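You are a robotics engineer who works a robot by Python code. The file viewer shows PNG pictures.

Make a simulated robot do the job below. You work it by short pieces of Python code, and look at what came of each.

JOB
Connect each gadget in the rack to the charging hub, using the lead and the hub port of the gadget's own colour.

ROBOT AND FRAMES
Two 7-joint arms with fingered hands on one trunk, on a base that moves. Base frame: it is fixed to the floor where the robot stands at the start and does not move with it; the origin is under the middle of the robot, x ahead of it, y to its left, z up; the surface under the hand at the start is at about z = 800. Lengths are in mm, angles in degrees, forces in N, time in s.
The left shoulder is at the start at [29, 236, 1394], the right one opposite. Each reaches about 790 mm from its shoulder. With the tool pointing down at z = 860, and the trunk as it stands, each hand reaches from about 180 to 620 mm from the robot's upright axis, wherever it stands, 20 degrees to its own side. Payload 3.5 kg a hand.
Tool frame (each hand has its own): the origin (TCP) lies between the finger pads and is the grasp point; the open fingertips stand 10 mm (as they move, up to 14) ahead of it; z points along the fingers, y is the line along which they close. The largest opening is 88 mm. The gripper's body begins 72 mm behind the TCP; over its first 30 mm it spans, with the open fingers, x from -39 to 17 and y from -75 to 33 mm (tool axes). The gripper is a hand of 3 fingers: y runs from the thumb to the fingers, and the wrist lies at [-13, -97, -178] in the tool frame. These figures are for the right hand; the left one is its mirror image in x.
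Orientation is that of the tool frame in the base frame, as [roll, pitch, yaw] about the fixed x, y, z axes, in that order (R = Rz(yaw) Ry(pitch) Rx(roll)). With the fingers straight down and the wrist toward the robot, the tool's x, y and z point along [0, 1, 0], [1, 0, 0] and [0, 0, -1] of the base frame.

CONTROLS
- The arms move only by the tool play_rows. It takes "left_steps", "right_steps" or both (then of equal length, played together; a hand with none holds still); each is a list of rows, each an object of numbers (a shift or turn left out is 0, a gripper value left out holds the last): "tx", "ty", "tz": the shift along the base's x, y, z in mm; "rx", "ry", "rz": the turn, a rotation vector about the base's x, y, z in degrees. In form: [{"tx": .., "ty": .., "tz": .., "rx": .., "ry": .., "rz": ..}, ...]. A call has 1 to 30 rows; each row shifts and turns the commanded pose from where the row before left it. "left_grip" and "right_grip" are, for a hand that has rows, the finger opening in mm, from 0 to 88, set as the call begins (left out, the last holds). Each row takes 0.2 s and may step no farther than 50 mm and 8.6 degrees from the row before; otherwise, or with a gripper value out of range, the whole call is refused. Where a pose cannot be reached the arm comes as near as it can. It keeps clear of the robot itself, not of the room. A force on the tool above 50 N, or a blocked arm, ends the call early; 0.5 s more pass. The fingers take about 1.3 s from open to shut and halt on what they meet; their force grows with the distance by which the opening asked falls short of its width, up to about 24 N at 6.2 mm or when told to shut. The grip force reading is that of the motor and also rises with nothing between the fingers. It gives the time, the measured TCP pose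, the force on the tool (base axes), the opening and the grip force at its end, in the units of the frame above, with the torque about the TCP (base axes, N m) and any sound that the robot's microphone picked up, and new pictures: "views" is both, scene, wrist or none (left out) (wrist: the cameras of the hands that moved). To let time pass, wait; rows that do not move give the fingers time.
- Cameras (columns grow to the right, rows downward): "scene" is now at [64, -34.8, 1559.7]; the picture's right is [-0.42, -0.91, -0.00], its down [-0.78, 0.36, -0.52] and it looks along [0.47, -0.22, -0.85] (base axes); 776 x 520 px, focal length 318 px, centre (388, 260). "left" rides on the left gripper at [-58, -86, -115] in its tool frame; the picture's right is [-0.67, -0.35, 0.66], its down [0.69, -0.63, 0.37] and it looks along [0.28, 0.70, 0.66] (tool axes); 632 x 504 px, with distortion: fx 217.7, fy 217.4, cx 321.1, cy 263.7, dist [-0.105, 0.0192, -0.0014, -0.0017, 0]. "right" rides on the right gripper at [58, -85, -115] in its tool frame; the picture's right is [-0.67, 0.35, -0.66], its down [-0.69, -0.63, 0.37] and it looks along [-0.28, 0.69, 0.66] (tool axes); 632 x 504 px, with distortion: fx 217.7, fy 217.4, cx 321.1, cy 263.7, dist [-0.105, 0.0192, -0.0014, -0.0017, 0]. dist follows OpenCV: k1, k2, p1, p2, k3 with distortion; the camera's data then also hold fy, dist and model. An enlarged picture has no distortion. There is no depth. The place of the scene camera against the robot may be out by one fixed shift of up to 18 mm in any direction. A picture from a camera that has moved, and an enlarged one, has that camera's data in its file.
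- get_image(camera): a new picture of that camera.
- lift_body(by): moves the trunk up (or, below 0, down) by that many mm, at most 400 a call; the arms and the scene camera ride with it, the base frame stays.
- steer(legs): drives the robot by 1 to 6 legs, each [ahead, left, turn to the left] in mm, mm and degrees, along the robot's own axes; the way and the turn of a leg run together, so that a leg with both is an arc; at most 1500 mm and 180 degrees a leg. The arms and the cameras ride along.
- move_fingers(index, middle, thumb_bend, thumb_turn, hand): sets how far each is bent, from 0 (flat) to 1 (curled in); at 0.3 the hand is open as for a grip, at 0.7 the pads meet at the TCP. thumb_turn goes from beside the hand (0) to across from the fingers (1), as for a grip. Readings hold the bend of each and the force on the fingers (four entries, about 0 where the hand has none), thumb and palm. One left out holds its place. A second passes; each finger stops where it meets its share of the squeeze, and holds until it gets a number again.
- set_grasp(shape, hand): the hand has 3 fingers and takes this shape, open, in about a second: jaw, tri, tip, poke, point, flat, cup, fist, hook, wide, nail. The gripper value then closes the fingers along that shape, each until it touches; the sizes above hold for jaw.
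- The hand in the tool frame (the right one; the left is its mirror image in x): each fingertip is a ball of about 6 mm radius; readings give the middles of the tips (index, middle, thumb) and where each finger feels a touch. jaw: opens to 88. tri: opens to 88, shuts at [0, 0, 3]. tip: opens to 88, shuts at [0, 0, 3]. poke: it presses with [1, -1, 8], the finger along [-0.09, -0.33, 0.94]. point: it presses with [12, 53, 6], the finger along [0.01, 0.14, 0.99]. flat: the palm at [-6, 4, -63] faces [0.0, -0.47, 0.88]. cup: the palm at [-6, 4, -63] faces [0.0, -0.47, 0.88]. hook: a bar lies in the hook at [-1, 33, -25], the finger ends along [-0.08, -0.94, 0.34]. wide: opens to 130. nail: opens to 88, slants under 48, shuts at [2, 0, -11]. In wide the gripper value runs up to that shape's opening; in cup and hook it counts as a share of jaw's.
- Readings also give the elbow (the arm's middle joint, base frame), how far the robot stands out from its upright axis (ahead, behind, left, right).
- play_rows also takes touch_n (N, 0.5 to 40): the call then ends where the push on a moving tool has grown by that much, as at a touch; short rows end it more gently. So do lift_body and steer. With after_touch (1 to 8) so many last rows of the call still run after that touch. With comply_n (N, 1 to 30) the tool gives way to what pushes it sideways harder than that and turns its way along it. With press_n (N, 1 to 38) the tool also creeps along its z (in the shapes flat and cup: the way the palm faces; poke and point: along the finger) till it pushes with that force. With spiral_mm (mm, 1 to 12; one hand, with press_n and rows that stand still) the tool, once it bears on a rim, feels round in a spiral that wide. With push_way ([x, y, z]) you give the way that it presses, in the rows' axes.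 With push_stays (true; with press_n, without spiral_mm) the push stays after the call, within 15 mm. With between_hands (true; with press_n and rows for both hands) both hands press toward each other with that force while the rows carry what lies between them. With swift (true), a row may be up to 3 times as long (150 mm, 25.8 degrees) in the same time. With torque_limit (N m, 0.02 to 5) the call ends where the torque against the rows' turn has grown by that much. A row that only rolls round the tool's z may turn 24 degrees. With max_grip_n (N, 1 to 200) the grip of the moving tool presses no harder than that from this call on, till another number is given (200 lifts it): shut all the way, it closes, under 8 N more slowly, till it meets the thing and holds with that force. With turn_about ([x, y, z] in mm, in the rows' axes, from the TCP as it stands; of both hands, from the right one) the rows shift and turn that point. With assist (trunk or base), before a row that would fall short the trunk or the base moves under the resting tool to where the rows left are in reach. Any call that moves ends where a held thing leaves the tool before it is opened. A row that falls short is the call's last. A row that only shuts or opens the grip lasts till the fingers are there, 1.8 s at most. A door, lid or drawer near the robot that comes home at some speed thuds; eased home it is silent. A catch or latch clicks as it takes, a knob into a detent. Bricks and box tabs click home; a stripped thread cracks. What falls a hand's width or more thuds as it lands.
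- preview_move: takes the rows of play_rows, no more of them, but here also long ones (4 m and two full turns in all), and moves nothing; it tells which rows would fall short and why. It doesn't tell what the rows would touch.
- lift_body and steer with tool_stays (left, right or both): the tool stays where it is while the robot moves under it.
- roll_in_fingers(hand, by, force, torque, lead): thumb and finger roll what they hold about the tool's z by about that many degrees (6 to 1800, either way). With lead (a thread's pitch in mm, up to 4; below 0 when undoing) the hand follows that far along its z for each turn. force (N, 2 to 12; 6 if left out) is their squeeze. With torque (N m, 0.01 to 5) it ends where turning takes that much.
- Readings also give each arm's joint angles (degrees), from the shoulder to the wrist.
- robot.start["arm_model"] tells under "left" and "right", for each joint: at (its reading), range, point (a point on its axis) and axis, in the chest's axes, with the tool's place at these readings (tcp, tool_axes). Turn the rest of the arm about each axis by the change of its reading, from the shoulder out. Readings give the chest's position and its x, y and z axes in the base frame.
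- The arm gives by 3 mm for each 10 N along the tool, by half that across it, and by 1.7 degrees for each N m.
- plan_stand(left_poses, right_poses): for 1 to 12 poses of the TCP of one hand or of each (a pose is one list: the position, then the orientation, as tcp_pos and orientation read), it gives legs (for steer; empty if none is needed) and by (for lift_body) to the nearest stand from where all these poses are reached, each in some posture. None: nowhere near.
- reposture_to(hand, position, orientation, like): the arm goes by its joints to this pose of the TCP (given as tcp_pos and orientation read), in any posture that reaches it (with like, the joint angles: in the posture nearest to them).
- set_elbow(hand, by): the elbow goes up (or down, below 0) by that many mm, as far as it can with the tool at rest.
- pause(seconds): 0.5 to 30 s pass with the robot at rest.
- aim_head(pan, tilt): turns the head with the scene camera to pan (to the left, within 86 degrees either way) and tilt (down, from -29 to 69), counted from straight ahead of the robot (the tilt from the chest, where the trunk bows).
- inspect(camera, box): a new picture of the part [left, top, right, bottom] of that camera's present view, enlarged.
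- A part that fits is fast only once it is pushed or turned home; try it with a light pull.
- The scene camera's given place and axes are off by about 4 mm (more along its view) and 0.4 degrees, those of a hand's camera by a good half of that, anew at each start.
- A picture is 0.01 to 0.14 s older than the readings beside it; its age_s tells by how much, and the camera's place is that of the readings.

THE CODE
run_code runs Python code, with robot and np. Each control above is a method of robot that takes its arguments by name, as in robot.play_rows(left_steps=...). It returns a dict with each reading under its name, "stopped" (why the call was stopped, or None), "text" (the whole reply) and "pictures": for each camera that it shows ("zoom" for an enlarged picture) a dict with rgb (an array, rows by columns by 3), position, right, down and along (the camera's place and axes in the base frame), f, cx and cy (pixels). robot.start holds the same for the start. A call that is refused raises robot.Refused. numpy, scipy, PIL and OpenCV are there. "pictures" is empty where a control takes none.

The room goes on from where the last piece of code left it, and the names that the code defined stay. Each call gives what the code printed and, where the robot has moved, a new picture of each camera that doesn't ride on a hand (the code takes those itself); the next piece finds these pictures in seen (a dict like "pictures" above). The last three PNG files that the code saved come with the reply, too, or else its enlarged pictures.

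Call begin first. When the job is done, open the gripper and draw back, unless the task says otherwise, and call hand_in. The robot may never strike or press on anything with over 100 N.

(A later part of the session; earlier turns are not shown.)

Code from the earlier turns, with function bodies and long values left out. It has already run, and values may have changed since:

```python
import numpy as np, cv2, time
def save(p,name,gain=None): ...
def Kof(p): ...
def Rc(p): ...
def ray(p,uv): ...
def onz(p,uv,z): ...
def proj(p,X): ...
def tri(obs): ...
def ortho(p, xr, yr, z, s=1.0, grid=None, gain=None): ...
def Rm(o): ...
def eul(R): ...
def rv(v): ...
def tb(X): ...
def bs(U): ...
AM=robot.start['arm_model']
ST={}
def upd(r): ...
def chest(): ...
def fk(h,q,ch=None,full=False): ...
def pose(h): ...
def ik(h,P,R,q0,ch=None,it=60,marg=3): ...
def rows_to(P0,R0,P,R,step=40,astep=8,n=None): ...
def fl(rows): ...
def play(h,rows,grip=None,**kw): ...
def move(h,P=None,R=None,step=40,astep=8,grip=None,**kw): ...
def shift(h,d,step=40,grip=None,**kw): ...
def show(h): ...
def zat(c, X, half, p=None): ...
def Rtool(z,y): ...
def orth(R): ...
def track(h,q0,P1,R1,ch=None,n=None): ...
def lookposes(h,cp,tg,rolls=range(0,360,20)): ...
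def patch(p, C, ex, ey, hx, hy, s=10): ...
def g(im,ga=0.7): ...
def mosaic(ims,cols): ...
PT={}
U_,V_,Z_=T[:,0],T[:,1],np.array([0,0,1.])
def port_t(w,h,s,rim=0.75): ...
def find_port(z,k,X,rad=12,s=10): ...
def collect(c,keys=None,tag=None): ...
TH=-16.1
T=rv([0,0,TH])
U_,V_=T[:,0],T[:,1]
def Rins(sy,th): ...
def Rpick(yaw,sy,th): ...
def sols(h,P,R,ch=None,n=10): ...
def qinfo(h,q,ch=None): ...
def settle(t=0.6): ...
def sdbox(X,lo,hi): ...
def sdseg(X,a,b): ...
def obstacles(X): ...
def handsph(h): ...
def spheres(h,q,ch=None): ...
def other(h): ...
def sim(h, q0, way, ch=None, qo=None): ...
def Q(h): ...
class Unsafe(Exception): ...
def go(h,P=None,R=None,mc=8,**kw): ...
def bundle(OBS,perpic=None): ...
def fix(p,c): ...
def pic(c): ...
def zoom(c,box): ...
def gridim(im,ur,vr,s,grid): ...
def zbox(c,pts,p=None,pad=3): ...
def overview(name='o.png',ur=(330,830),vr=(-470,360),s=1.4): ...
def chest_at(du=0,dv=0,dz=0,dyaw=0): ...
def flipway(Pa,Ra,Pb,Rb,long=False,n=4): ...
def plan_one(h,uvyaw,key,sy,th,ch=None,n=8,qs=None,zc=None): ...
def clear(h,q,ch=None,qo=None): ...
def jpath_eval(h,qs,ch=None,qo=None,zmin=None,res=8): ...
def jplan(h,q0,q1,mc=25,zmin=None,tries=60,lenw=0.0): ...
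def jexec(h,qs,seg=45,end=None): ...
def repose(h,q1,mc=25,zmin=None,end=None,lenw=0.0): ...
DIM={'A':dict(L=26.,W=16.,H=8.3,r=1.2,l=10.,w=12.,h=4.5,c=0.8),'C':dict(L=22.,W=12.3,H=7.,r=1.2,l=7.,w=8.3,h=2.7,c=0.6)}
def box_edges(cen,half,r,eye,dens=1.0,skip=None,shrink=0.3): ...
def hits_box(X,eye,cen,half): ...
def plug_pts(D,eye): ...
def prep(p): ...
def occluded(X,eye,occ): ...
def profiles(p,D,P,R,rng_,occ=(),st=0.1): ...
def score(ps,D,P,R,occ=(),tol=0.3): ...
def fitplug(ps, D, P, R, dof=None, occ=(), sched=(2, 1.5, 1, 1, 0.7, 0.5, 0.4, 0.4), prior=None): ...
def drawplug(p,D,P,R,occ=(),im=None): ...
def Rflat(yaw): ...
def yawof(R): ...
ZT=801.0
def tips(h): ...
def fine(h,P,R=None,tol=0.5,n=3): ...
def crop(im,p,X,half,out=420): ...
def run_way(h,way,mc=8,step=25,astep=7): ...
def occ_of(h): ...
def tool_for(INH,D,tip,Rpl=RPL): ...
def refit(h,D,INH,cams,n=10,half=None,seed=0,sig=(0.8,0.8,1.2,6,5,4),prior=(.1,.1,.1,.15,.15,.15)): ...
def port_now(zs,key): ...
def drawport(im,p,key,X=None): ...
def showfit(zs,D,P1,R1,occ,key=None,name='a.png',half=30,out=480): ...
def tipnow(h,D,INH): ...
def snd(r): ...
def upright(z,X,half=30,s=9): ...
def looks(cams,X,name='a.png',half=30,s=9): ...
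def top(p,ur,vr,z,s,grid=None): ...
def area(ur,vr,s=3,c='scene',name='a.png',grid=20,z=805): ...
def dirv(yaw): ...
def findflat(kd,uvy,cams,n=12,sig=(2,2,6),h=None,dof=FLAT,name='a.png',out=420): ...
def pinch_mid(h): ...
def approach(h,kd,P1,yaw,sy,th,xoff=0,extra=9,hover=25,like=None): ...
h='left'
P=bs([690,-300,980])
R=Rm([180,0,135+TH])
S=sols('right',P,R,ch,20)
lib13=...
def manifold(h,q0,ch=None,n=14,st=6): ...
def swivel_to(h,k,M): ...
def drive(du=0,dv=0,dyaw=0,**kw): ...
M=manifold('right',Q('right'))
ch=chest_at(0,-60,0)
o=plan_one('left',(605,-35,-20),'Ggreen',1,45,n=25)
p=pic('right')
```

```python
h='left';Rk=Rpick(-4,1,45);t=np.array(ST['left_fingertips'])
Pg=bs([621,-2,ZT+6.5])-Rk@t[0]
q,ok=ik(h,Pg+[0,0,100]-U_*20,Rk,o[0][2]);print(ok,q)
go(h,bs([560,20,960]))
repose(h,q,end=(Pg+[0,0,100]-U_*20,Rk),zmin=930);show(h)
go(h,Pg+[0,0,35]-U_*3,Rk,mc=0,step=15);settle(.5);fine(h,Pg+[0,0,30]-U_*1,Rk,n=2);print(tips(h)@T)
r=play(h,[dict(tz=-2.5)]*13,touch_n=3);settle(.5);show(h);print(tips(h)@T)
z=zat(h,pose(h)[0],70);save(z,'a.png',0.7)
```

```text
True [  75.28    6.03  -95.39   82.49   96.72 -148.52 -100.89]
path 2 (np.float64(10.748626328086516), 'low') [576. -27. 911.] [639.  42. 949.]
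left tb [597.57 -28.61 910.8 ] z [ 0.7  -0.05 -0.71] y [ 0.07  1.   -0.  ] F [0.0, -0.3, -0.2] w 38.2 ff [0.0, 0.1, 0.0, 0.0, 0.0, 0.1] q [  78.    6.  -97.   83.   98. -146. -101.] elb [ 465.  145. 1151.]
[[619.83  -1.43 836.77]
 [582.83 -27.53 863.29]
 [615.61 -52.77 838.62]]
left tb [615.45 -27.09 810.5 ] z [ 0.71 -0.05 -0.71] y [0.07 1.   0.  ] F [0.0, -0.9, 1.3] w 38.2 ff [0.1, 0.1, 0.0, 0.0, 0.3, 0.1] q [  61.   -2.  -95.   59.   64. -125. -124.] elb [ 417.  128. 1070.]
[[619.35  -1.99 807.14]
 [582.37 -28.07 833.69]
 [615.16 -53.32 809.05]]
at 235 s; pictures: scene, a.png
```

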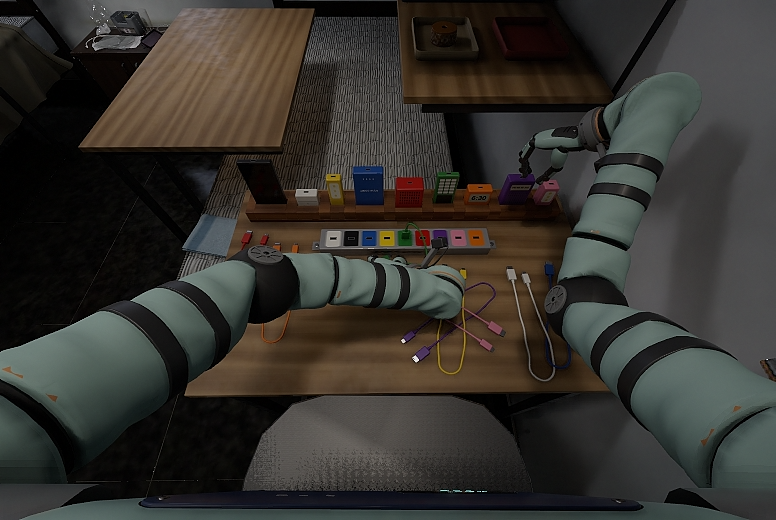

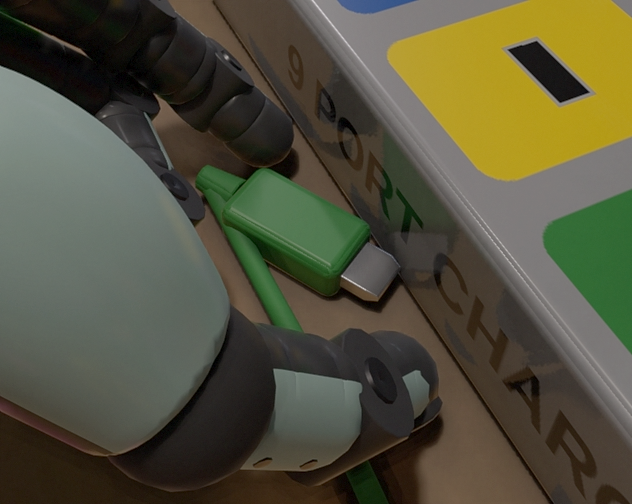

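```python
shift(h,bs([2.5,-3,0.3]),step=2,touch_n=4);shift(h,bs([-2,-8,0.3]),step=2.5,touch_n=5);shift(h,bs([-14,-14,0]),step=2.5,touch_n=5);settle(.5);show(h);print(tips(h)@T)
z=zat(h,pose(h)[0],70);save(z,'a.png',0.7);save(top(z,(570,635),(-85,-5),807,7,10),'b.png')
```

```text
left tb [603.69 -53.07 810.7 ] z [ 0.7  -0.04 -0.71] y [0.06 1.   0.  ] F [0.0, -0.2, -0.1] w 38.2 ff [0.0, 0.0, 0.0, 0.0, 0.0, 0.0] q [  61.   -7.  -94.   54.   65. -126. -124.] elb [ 404.  104. 1068.]
[[607.57 -27.95 807.4 ]
 [570.65 -54.13 833.94]
 [603.8  -78.92 809.12]]
at 239 s; pictures: scene, a.png, b.png
```

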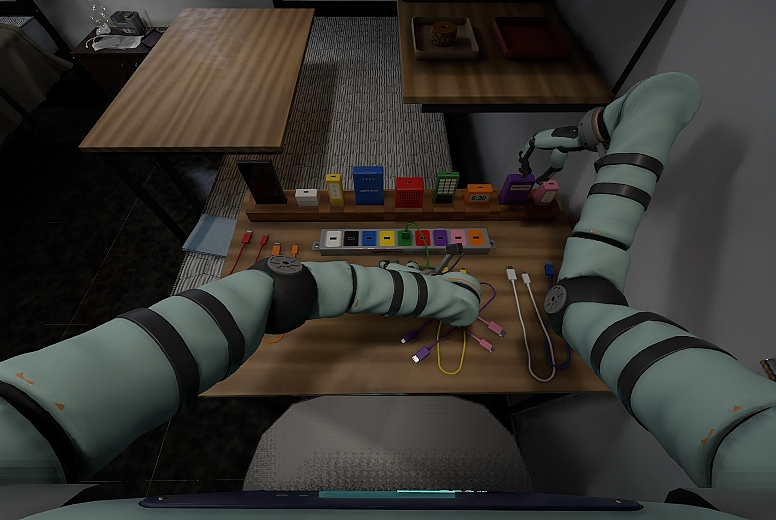

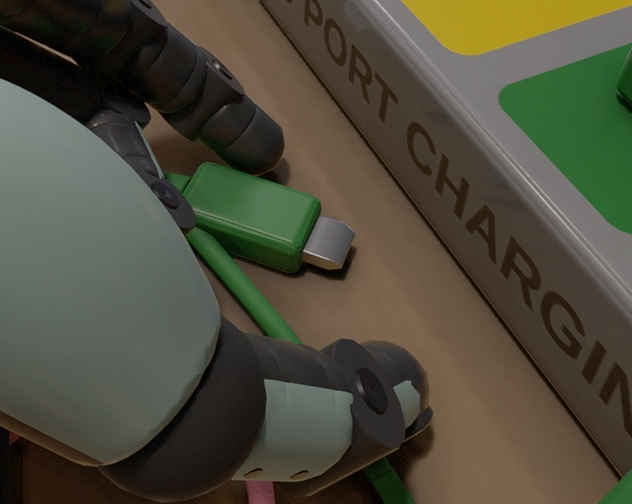

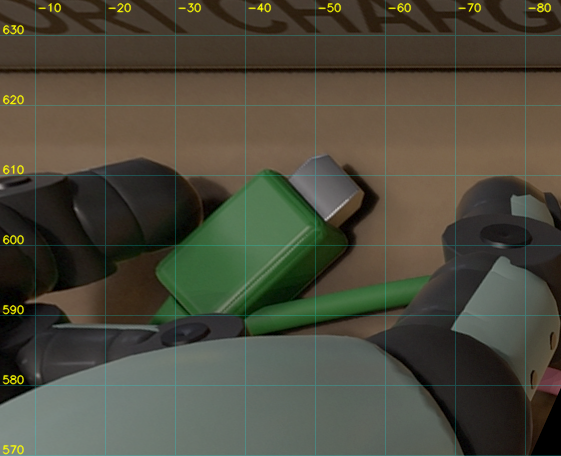

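```python
Ph,Rh=pose(h)
shift(h,Rh[:,1]*5,step=1.3,grip=28)
t=np.array(ST['left_fingertips']);Ph,Rh=pose(h)
r=play(h,[dict(rz=-3.)]*9,turn_about=[float(x) for x in Rh@t[0]],touch_n=5);settle(.5);show(h);print(tips(h)@T)
z=zat(h,pose(h)[0],70);save(z,'a.png',0.7);save(top(z,(560,625),(-85,-5),807,7,10),'b.png')
```

```text
left tb [591.66 -43.84 809.7 ] z [ 0.61 -0.36 -0.71] y [ 0.51  0.86 -0.  ] F [0.4, 0.0, 2.2] w 28.3 ff [0.0, 0.0, 0.1, 0.0, 0.7, 0.0] q [  64.    9. -104.   81.   47. -112. -136.] elb [ 440.  184. 1083.]
[[603.85 -27.7  807.87]
 [562.28 -30.53 832.48]
 [583.13 -61.33 808.01]]
at 244 s; pictures: scene, a.png, b.png
```

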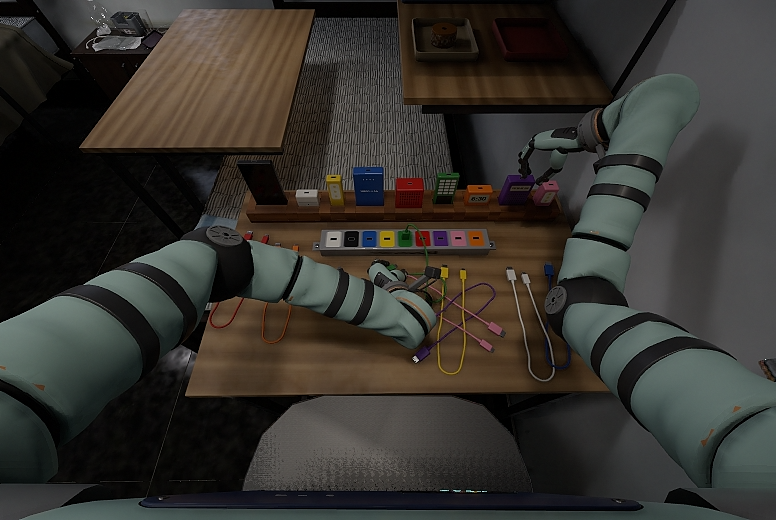

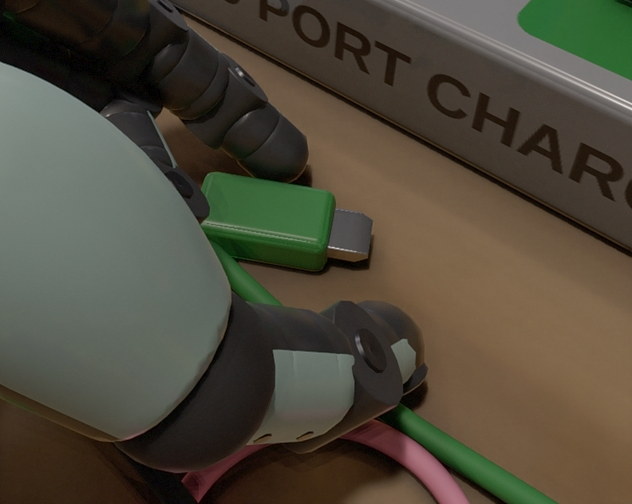

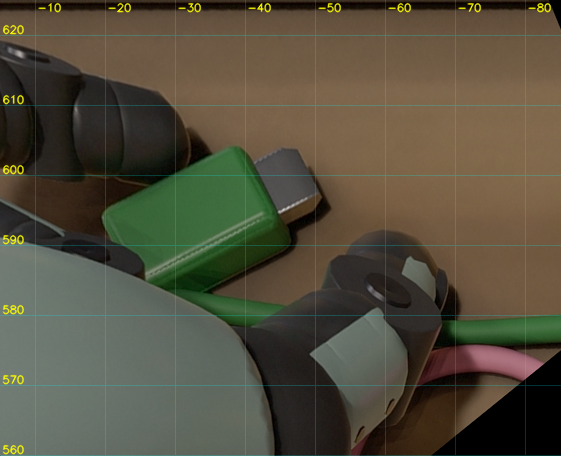

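```python
I0=tips(h)[0].copy();I0[2]=807.5
for k,(gp,yw) in enumerate([(24,-38),(20,-45),(16.5,-52),(13,-57)]):
    Rn=Rpick(yw,1,45);t0=np.array(ST['left_fingertips'][0]);t0[1]=gp/2+6.0
    P0,R0=pose(h);r=play(h,rows_to(P0,R0,I0-Rn@t0,Rn,n=3),grip=gp);print(tb(r['left_ft_force']),r['left_finger forces'])
settle(.5);show(h);print(tips(h)@T)
z=zat(h,pose(h)[0],60);save(z,'a.png',0.7);save(top(z,(560,625),(-75,5),807,7,10),'b.png')
```

```text
STOP stopped in row 3 (left hand): the held thing left the tool; the commanded pose is now the measured one
[0.22 0.69 2.5 ] [1.7, 0.1, 0.0, 0.1, 1.1, 0.1]
STOP stopped in row 3 (left hand): the held thing left the tool; the commanded pose is now the measured one
[-0.21  0.36  1.4 ] [0.1, 0.0, 0.0, 0.0, 0.1, 0.0]
[2.2  0.32 2.9 ] [0.6, 0.0, 0.0, 0.1, 0.1, 0.0]
[-0.03 -0.63  3.3 ] [2.0, 0.1, 0.0, 0.0, 1.4, 0.0]
left tb [591.85 -32.96 809.4 ] z [ 0.39 -0.6  -0.7 ] y [ 0.84  0.55 -0.  ] F [0.2, 0.0, 4.7] w 10.9 ff [3.0, 0.1, 0.0, 0.0, 2.0, 0.0] q [  73.   19. -119.   92.   25.  -84. -146.] elb [ 467.  225. 1136.]
[[602.57 -29.82 806.22]
 [570.83  -6.24 832.73]
 [581.7  -43.22 807.83]]
at 249 s; pictures: scene, a.png, b.png
```

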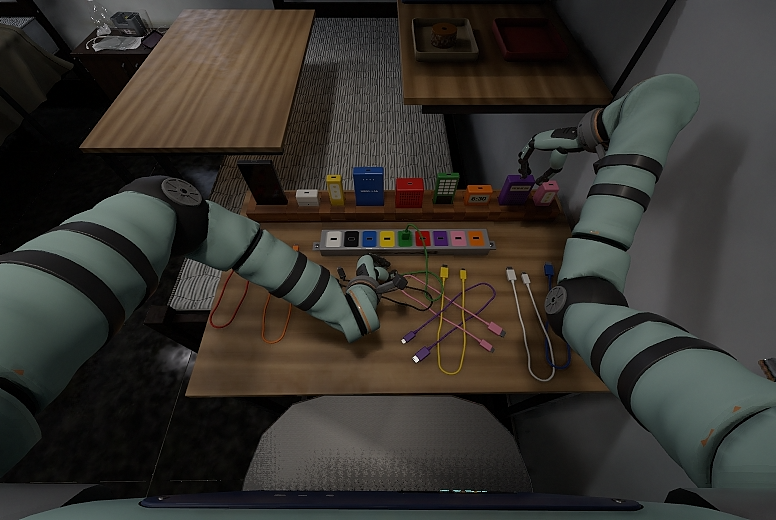

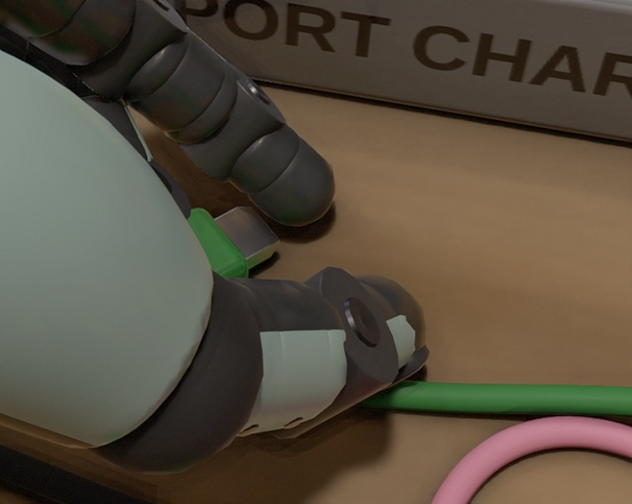

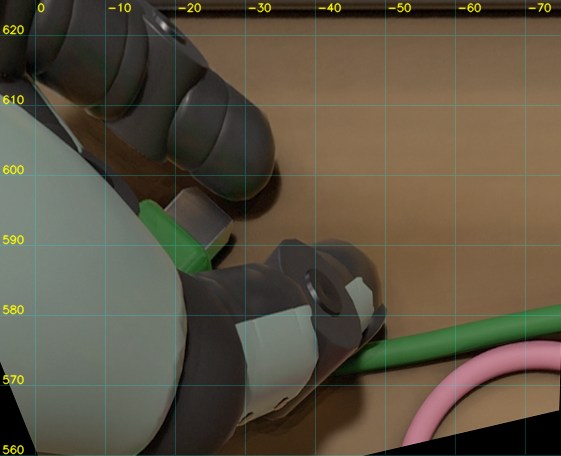

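```python
T0=tips(h)[2].copy();T0[2]=808.2
def place_by(h,i,X,Rn,gp,n=4):
    t0=np.array(ST[h+'_fingertips'][i]);t0[1]=(gp/2+6.0)*(1 if i==0 else -1)
    P0,R0=pose(h);r=play(h,rows_to(P0,R0,X-Rn@t0,Rn,n=n),grip=gp);return r
place_by(h,2,T0,Rpick(-52,1,45),24)
place_by(h,2,bs([577,-29,808.2]),Rpick(-48,1,45),24,6);settle(.5);show(h);print(tips(h)@T)
z=zat(h,pose(h)[0],60);save(z,'a.png',0.7);save(top(z,(550,615),(-55,25),807,7,10),'b.png')
```

```text
STOP stopped in row 2 (left hand): the held thing left the tool; the commanded pose is now the measured one
left tb [593.56 -29.14 809.5 ] z [ 0.43 -0.56 -0.71] y [ 0.79  0.62 -0.  ] F [-0.2, 0.1, 6.5] w 25.7 ff [2.9, 0.0, 0.0, 0.0, 3.1, 0.0] q [  72.   18. -117.   92.   30.  -89. -145.] elb [ 463.  226. 1129.]
[[608.3  -20.4  807.29]
 [571.59  -5.41 832.32]
 [579.03 -43.19 808.67]]
at 253 s; pictures: scene, a.png, b.png
```

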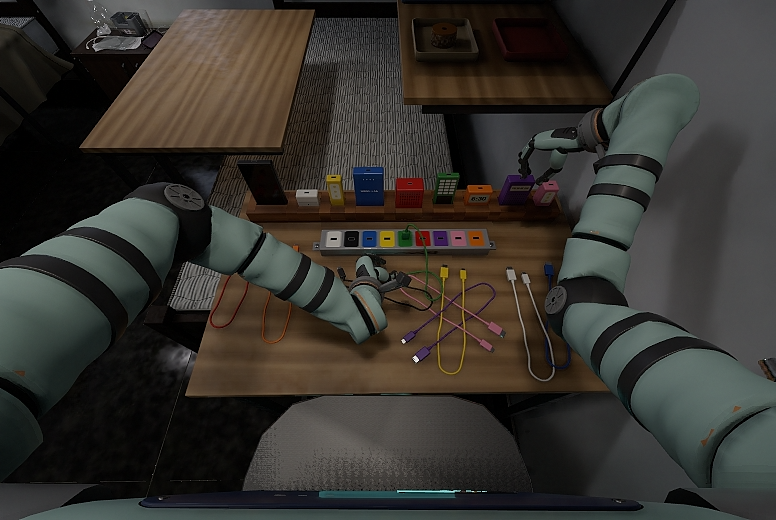

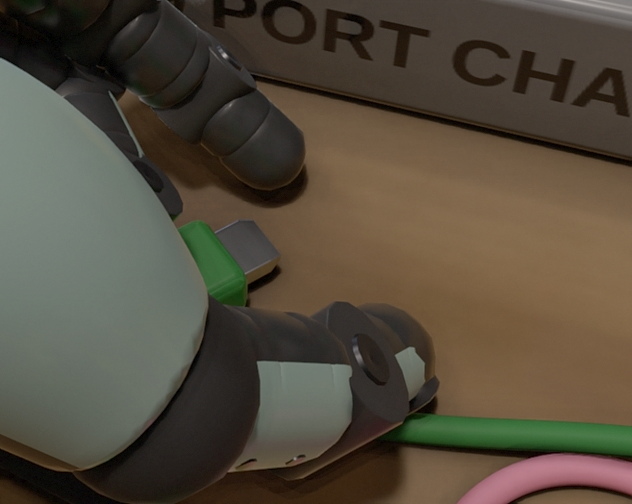

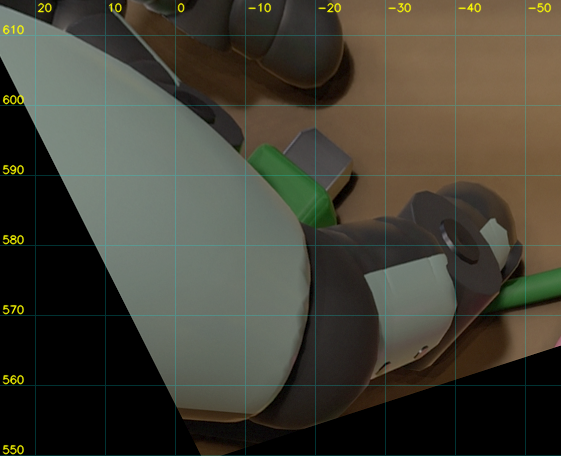

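```python
shift(h,[0,0,2.5],step=1.5);settle(.5);show(h)
Ph,Rh=pose(h);d=bs([-5,16,0]);shift(h,d,step=2.5);settle(.5);show(h);print(tips(h)@T)
z=zat(h,pose(h)[0],60);save(z,'a.png',0.7);save(top(z,(550,615),(-55,25),807,7,10),'b.png')
```

```text
left tb [594.37 -27.97 809.2 ] z [ 0.43 -0.55 -0.71] y [ 0.78  0.62 -0.01] F [0.2, -0.3, 1.1] w 26.6 ff [0.0, 0.0, 0.0, 0.0, 1.1, 0.0] q [  72.   18. -117.   92.   30.  -89. -145.] elb [ 465.  221. 1128.]
left tb [589.98 -13.83 809.9 ] z [ 0.43 -0.55 -0.71] y [ 0.78  0.62 -0.  ] F [-0.6, 1.0, 2.2] w 25.2 ff [0.0, 0.0, 0.0, 0.0, 0.1, 0.1] q [  71.   21. -117.   95.   29.  -90. -144.] elb [ 467.  236. 1130.]
[[606.26  -4.46 806.77]
 [568.     9.79 832.83]
 [576.18 -26.7  809.39]]
at 257 s; pictures: scene, a.png, b.png
```

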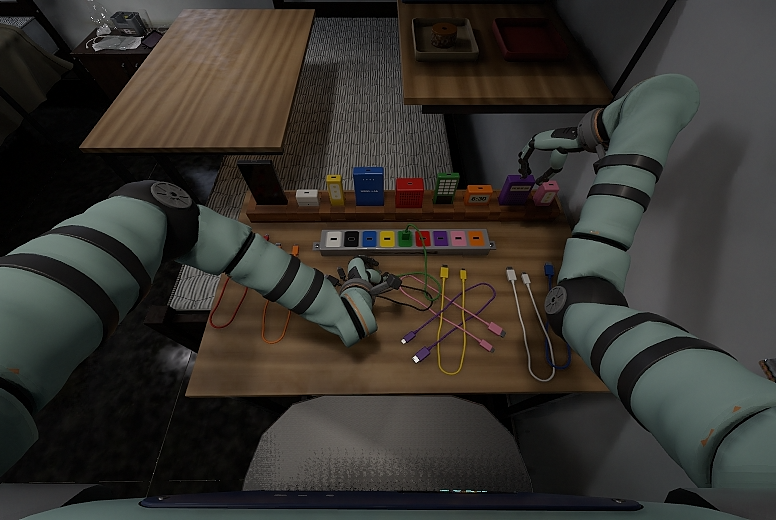

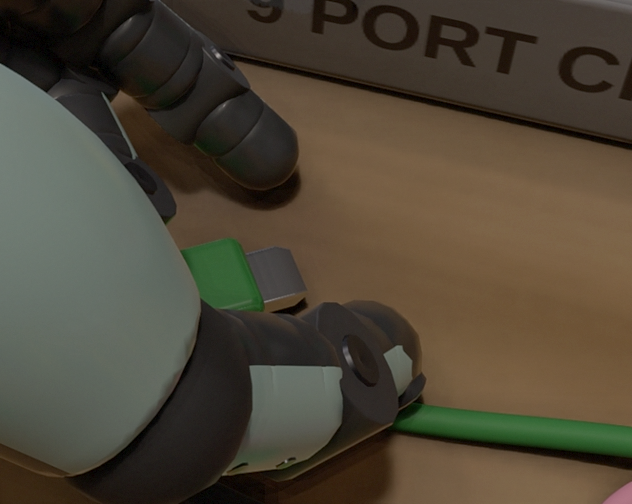

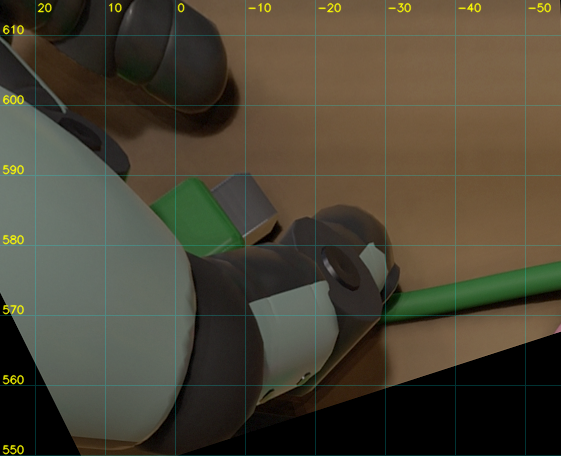

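```python
shift(h,bs([2,0,14]),step=2);shift(h,bs([-20,25,45]),step=15);settle(1.0)
zz=zat(h,bs([595,-10,805]),80);save(top(zz,(540,640),(-80,50),806,5,10),'b.png')
area((480,700),(-200,150),2.6,c='right')
```

```text
at 261 s; pictures: scene, b.png, a.png
```

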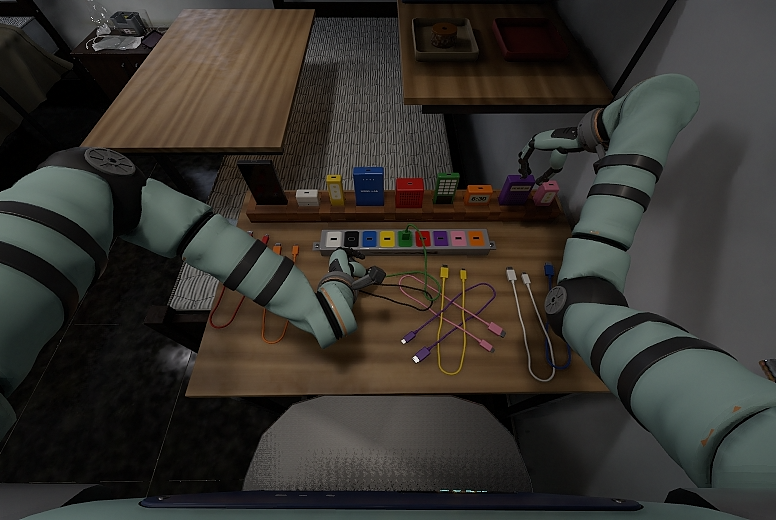

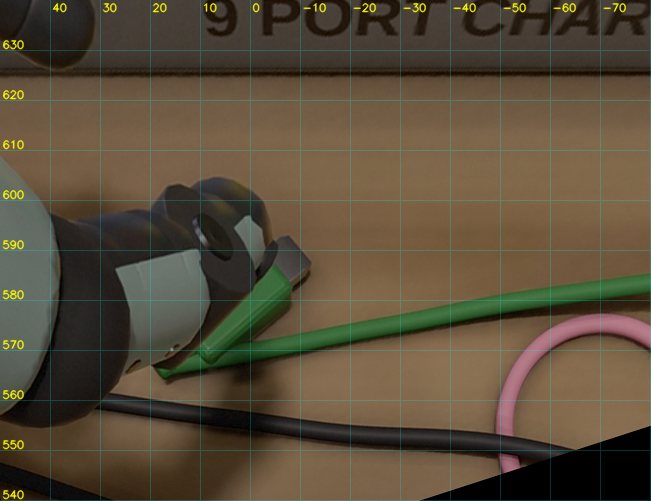

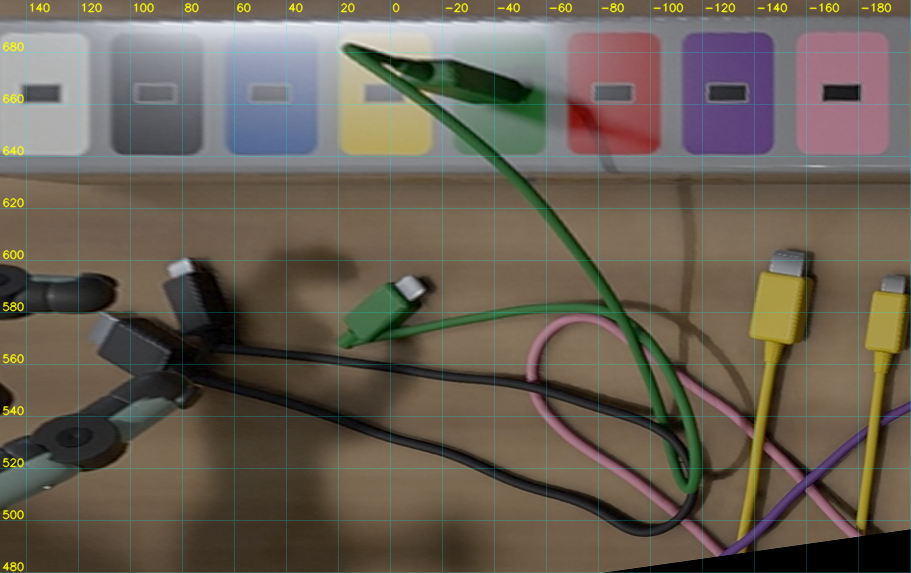

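```python
Rn=Rpick(-25,1,45);play(h,[{}]*2,grip=30);t=np.array(ST['left_fingertips'])
def at(i,u,v,z,Rn): return bs([u,v,z])-Rn@np.array(ST[h+'_fingertips'][i])
go(h,at(2,583.5,-21,830,Rn),Rn,step=15);settle(.5);fine(h,at(2,583.5,-21,820,Rn),Rn,n=2)
fine(h,at(2,583.5,-21,809,Rn),Rn,n=1);print(tips(h)@T,ST['left_ft_force'])
pts=[(583.5,-21),(586,-13),(591,-7),(595,-2),(596.5,2)]
rows=[]
for a_,b_ in zip(pts[:-1],pts[1:]):
    d=bs([b_[0]-a_[0],b_[1]-a_[1],0])/3;rows+=[dict(tx=d[0],ty=d[1])]*3
play(h,rows);shift(h,bs([0,-3,0]),step=3);shift(h,bs([-10,0,25]),step=8);settle(.5)
zz=zat(h,bs([585,5,805]),60);save(top(zz,(550,620),(-40,50),806,6,10),'b.png');save(zz,'a.png',0.7)
```

```text
move off by 3.4 mm 0.4 deg
[[602.83  14.86 810.74]
 [561.62   7.88 835.26]
 [584.11 -22.31 808.74]] [0.1, 0.6, -0.3]
at 273 s; pictures: scene, b.png, a.png
```

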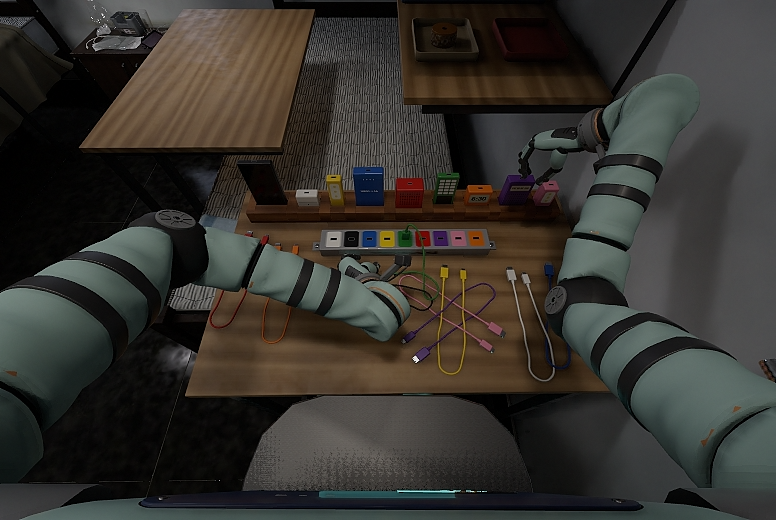

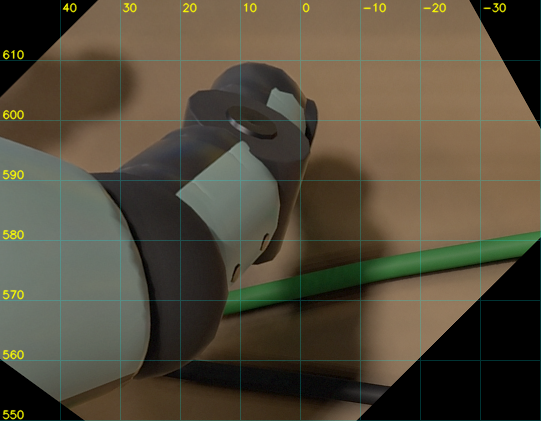

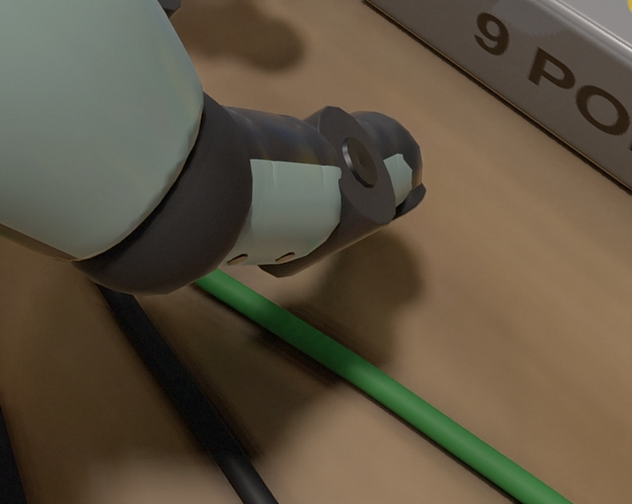

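```python
def viewP(uv,yaw,sy):
    a=dirv(yaw);w=np.cross(Z_,a);return bs([uv[0],uv[1],838])-32*a+18*sy*w
Rn=Rpick(-12,1,45);go(h,viewP((582,14),-12,1),Rn,step=15);settle()
zz=zat(h,bs([585,12,805]),60);save(top(zz,(550,620),(-30,55),806,6,10),'b.png')
P1,R1=findflat('C',(583,14,-10),['left'],h='left',sig=(3,3,12),n=20,out=400)
```

```text
found C [583.34  16.12 805.  ] [  0.   0. -25.] [0.95 0.95 0.95 0.95]
at 274 s; pictures: scene, b.png, a.png
```

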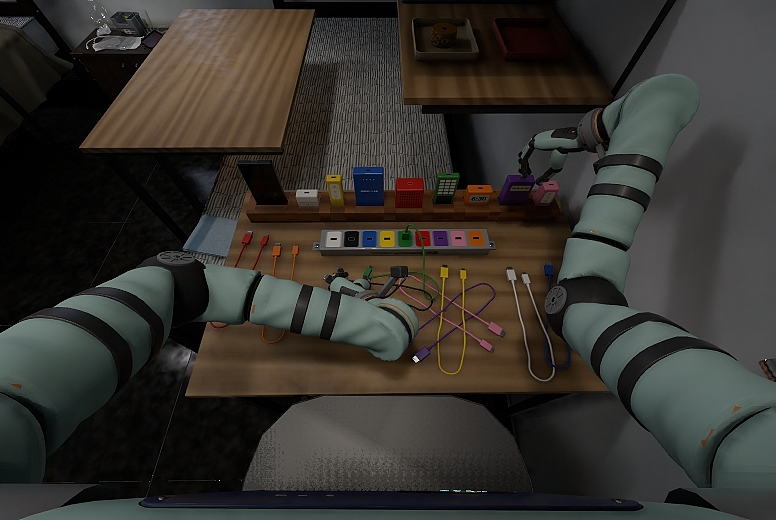

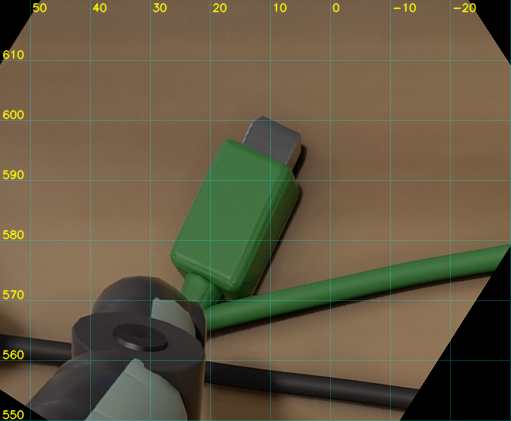

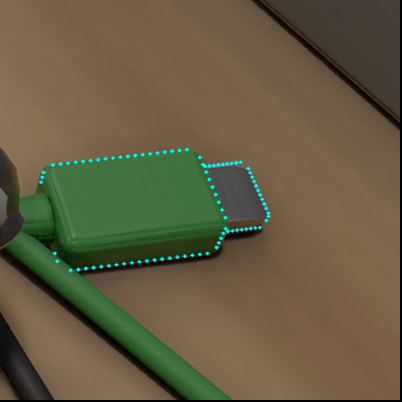

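```python
def descend(h,Pg,Rp,press=5):
    fine(h,Pg+[0,0,11],Rp,tol=0.6,n=3)
    r=play(h,[dict(tz=-1.5)]*9,touch_n=2.5)
    r=play(h,[{}]*3,press_n=press,push_way=[0,0,-1]);print('tips',(tips(h)@T)[[0,2]].ravel(),'F',tb(r['left_mean force' if h=='left' else 'right_mean force']),r[h+'_finger forces'])
def close(h,press=5,mg=200):
    r=play(h,[{}]*5,grip=0,press_n=press,push_way=[0,0,-1],max_grip_n=mg)
    print('closed',(tips(h)@T)[[0,2]].ravel(),r[h+'_width'],r[h+'_finger forces'])
def nominal(h,kd,yaw):
    Ph,Rh=pose(h);m=Ph+Rh@pinch_mid(h);P=np.r_[m[:2],ZT+DIM[kd]['H']/2];return (P-Ph)@Rh,Rh.T@Rflat(yaw)
def rel(h,INH):
    # fingertip centres in the plug's frame
    t=np.array(ST[h+'_fingertips']);return ((t[[0,2]]-INH[0])@INH[1]).round(1).tolist()
yaw=yawof(R1);D=DIM['C']
Pg,Rp=approach(h,'C',P1,yaw,1,45,xoff=1.5,extra=7,hover=14)
descend(h,Pg,Rp,6)
z=zat(h,pose(h)[0],55);save(z,'b.png',0.7)
```

```text
STOP stopped in row 9 (left hand): the force on the tool changed by as much as was asked; the commanded pose now lies on the row's line, as far along as the tool got
tips [592.23  29.07 806.83 579.51   0.47 808.96] F [-0.04  0.69  4.75] [4.0, 0.0, 0.1, 0.0, 2.8, 0.0]
at 285 s; pictures: scene, b.png
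```

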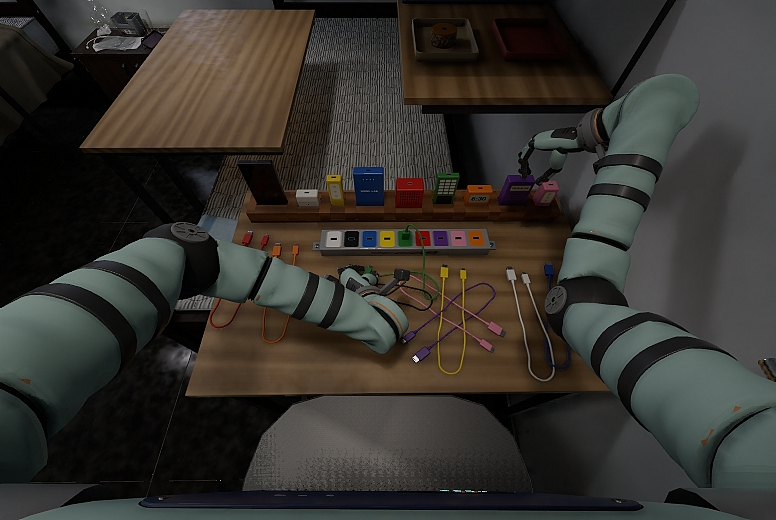

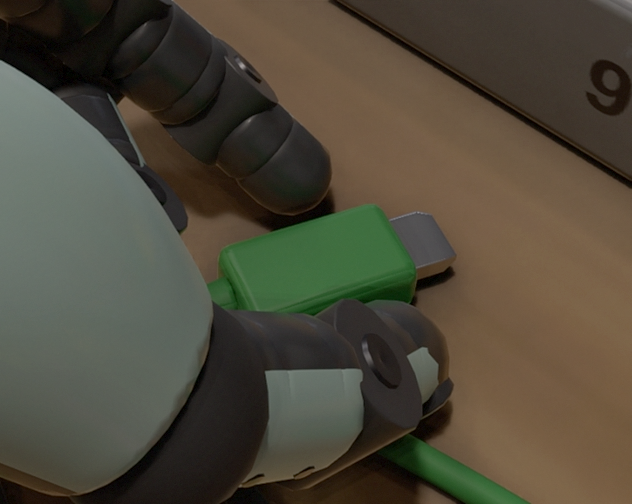

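```python
close(h,6,12);INH=nominal(h,'C',yaw);print(ST['left_touch'])
play(h,[dict(tz=4.)]*6);settle(.5);show(h)
INH,P1,R1,zs,occ=refit(h,D,INH,['left'],n=16,sig=(1,.5,1.2,10,5,5));print(rel(h,INH))
showfit(zs,D,P1,R1,occ,out=600,half=24)
```

```text
closed [591.14  24.11 808.   582.69   5.88 809.96] 8.9 [11.3, 0.0, 0.0, 0.0, 14.1, 0.1]
[[-2.3, 7.6, 2.7], None, [-1.1, -6.0, 3.8]]
left tb [584.87  15.4  832.1 ] z [ 0.64 -0.31 -0.7 ] y [ 0.43  0.9  -0.  ] F [0.4, 0.3, -1.0] w 8.4 ff [5.0, 0.1, 0.1, 0.0, 5.0, 0.0] q [  63.   19. -103.   94.   53. -122. -127.] elb [ 446.  234. 1095.]
fit [0.93 0.93 0.92 0.9 ] moved in hand [-2.44  1.01 -1.38] [-2.4  1.7 -0.4]
[[3.1, 9.7, 4.8], [2.0, -11.5, 5.4]]
at 289 s; pictures: scene, a.png
```

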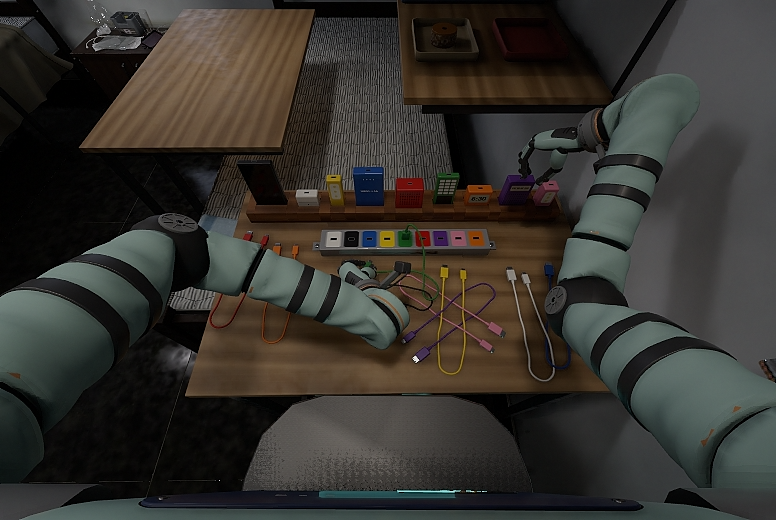

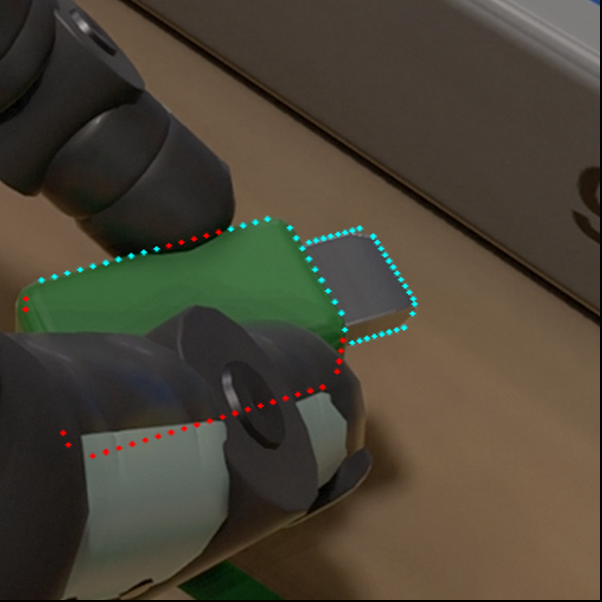

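```python
Rn=Rpick(5,1,45);mid=pinch_mid(h)
go(h,bs([592,14,820])-Rn@mid,Rn,step=5,astep=4);settle(.5)
r=play(h,[dict(tz=-1.5)]*9,touch_n=2.5);print(tips(h)@T,ST['left_finger forces'])
r=play(h,[{}]*3,grip=16,max_grip_n=200)
for pn in(3,8,14,20):
    r=play(h,[{}]*5,press_n=pn,push_way=[0,0,-1]);print(pn,(tips(h)@T)[[0,2]].ravel(),tb(r['left_mean force']),r['left_finger forces'],r['left_touch'],r['left_fingertips'])
z=zat(h,pose(h)[0],55);save(z,'b.png',0.7)
```

```text
STOP stopped in row 9 (left hand): the force on the tool changed by as much as was asked; the commanded pose now lies on the row's line, as far along as the tool got
[[591.36  25.99 806.56]
 [549.7    8.76 838.9 ]
 [592.45   4.11 809.91]] [7.1, 0.0, 0.0, 0.0, 6.7, 0.0]
3 [590.4   29.41 807.83 593.14  -0.06 809.27] [0.06 0.55 2.45] [2.6, 0.0, 0.0, 0.0, 0.1, 0.0] [[4.5, 15.7, 9.7], None, None] [[-0.4, 15.3, 3.4], [7.5, -1.8, -48.5], [-1.5, -14.3, 2.3]]
8 [590.16  29.3  807.15 593.09   0.13 809.12] [-0.18  1.48  7.86] [9.5, 0.0, 0.2, 0.0, 0.1, 0.0] [[3.6, 16.0, 8.5], None, None] [[0.2, 15.0, 3.7], [7.5, -1.8, -48.5], [-1.5, -14.3, 2.3]]
14 [590.68  29.44 806.24 594.07   0.5  808.95] [-0.48  2.05 12.69] [13.0, 0.1, 0.1, 0.0, 0.1, 0.0] [[4.4, 15.2, 9.0], None, None] [[0.2, 15.0, 4.6], [7.5, -1.8, -48.5], [-2.4, -14.1, 3.0]]
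20 [590.33  28.58 807.38 592.96  -0.92 808.4 ] [-0.83  3.01 18.79] [19.6, 0.0, 0.2, 0.1, 0.0, 0.0] [[4.0, 14.8, 8.9], None, None] [[0.0, 14.5, 3.1], [7.5, -1.8, -48.5], [-0.9, -15.1, 2.1]]
at 301 s; pictures: scene, b.png
```

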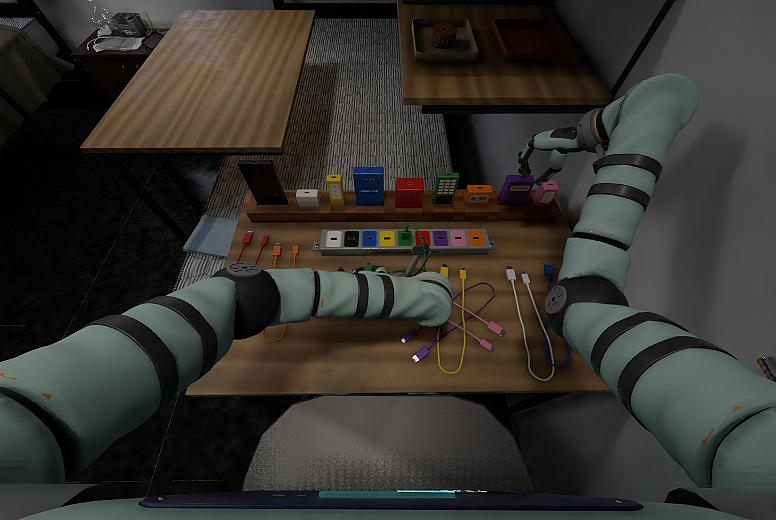

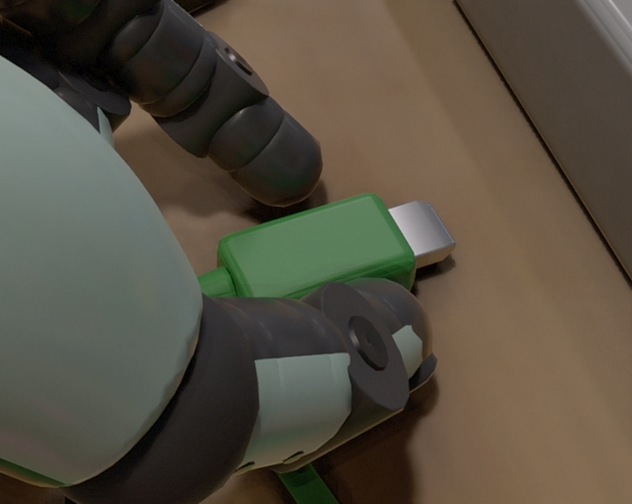

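```python
def level(h,press=5,n=5):
    for i in range(n):
        r=play(h,[{}]*3,press_n=press,push_way=[0,0,-1]);f=r[h+'_finger forces'];fi,ft=f[0],f[4]
        tp=tips(h);print('  level',fi,ft,(tp@T)[[0,2],2])
        if min(fi,ft)>0.28*(fi+ft): return True
        d=tp[0]-tp[2];d[2]=0;d/=np.linalg.norm(d);ax=np.cross(d,Z_)  # + about ax lifts the index
        ang=(1.6 if min(fi,ft)<0.3 else 0.7)*(1 if fi>ft else -1)
        piv=(tp[0]+tp[2])/2-pose(h)[0];w=ax*ang/2
        play(h,[dict(rx=w[0],ry=w[1],rz=w[2])]*2,turn_about=[float(x) for x in piv],press_n=press,push_way=[0,0,-1])
    return False
print(level(h,5,7));show(h)
z=zat(h,pose(h)[0],55);save(z,'b.png',0.7)
```

```text
level 3.6 1.7 [807.79 809.15]
True
left tb [587.74  13.73 809.4 ] z [ 0.7   0.07 -0.71] y [-0.09  1.    0.  ] F [0.0, 0.8, 3.3] w 15.1 ff [3.6, 0.0, 0.0, 0.1, 1.7, 0.0] q [  55.    2.  -88.   66.   71. -142. -110.] elb [ 408.  158. 1050.]
at 302 s; pictures: scene, b.png
```

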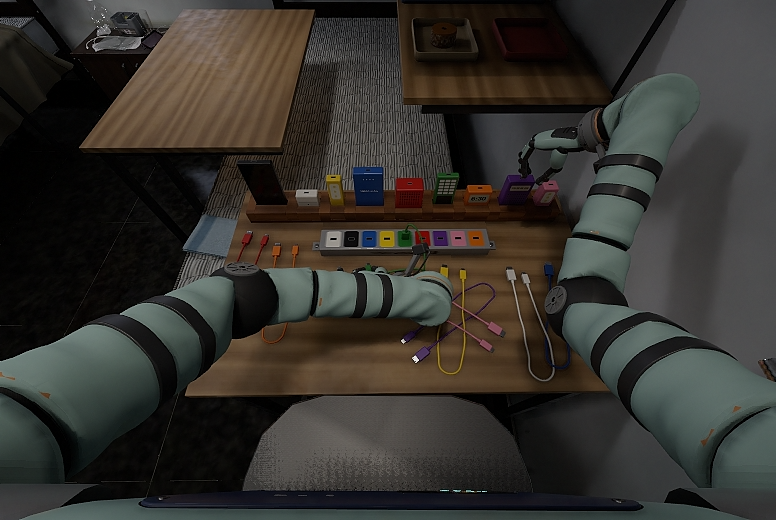

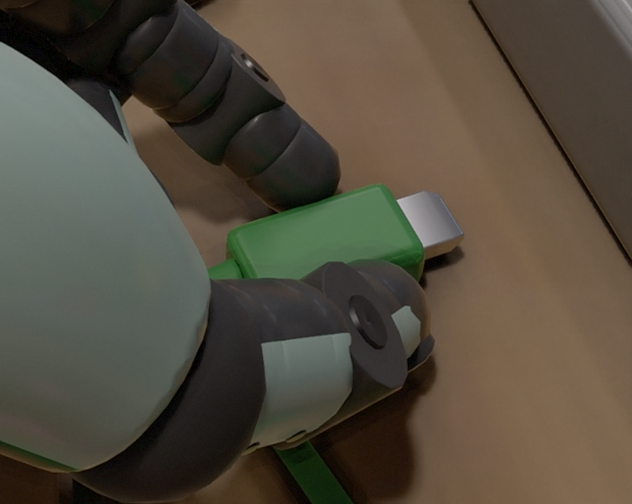

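```python
def touches(h):
    P,R=pose(h);t=ST.get(h+'_touch') or [];f=np.array(ST[h+'_fingertips'])
    return [None if x is None else (tb(P+R@np.array(x)).round(1).tolist(),tb(R@(np.array(x)-f[i])).round(1).tolist()) for i,x in enumerate(t)]
print(touches(h))
def roll(h,ang,press=5):
    tp=tips(h);d=tp[0]-tp[2];d[2]=0;d/=np.linalg.norm(d);ax=np.cross(d,Z_);piv=(tp[0]+tp[2])/2-pose(h)[0];w=ax*ang/2
    return play(h,[dict(rx=w[0],ry=w[1],rz=w[2])]*2+[{}]*3,turn_about=[float(x) for x in piv],press_n=press,push_way=[0,0,-1])
play(h,[{}]*3,grip=19)
for i in range(4):
    r=roll(h,1.5);print((tips(h)@T)[[0,2]].ravel(),r['left_finger forces'],touches(h))
```

```text
[([589.9, 25.3, 801.5], [0.8, 0.7, -6.3]), None, ([591.8, 4.1, 803.9], [1.0, 2.3, -5.2])]
[589.31  27.41 807.63 592.7   -1.04 809.01] [1.3, 0.1, 0.1, 0.0, 1.7, 0.0] [([590.7, 28.9, 800.9], [1.4, 1.5, -6.7]), None, ([594.6, -1.1, 799.8], [1.9, -0.1, -9.2])]
[589.45  27.7  808.35 592.32  -1.61 808.59] [0.0, 0.1, 0.0, 0.1, 4.5, 0.0] [None, None, ([593.9, -1.0, 800.2], [1.6, 0.6, -8.3])]
[589.86  27.02 808.72 593.25  -1.83 808.21] [0.0, 0.1, 0.1, 0.0, 5.8, 0.0] [None, None, ([594.7, -1.9, 799.5], [1.5, -0.1, -8.7])]
[589.98  26.76 809.6  593.29  -2.08 808.3 ] [0.0, 0.1, 0.0, 0.1, 5.7, 0.1] [None, None, ([594.8, -1.7, 799.6], [1.5, 0.3, -8.7])]
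at 309 s; pictures: scene
```

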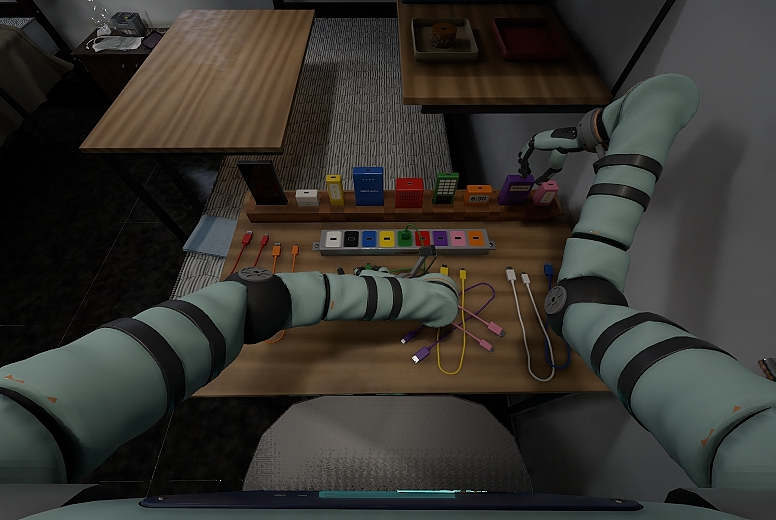

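```python
shift(h,[0,0,15],step=5);go(h,viewP((591,14),5,1)+[0,0,45],Rpick(5,1,45),step=15)
upd(robot.set_grasp(shape='nail',hand=h))
for gp in(30,22,16,12,8):
    play(h,[{}]*4,grip=gp);print(gp,ST['left_fingertips'],ST['left_width'])
play(h,[{}]*3,grip=22)
go(h,viewP((591,14),5,1)+[0,0,5],step=15);settle()
P1,R1=findflat('C',(591,14,5),['left'],h='left',sig=(3,3,8),n=12,out=400)
save(zat(h,pose(h)[0],70),'b.png',0.7)
```

```text
30 [[-0.8, 20.9, -10.9], [7.7, -2.9, -40.0], [-1.1, -21.1, -10.6]] 30.3
22 [[-2.5, 17.1, -10.6], [7.7, -2.9, -40.0], [-1.7, -18.1, -10.4]] 21.5
16 [[-1.4, 14.2, -11.3], [7.1, -4.7, -40.9], [-1.9, -14.2, -11.2]] 15.5
12 [[-3.5, 11.9, -10.5], [7.1, -4.7, -40.9], [-1.2, -12.7, -11.6]] 10.2
8 [[-2.4, 11.2, -11.4], [6.5, -3.0, -38.7], [-2.3, -9.4, -12.0]] 9.2
found C [590.56  13.89 805.  ] [0.  0.  6.6] [0.94 0.94 0.94 0.94]
at 322 s; pictures: scene, a.png, b.png
```

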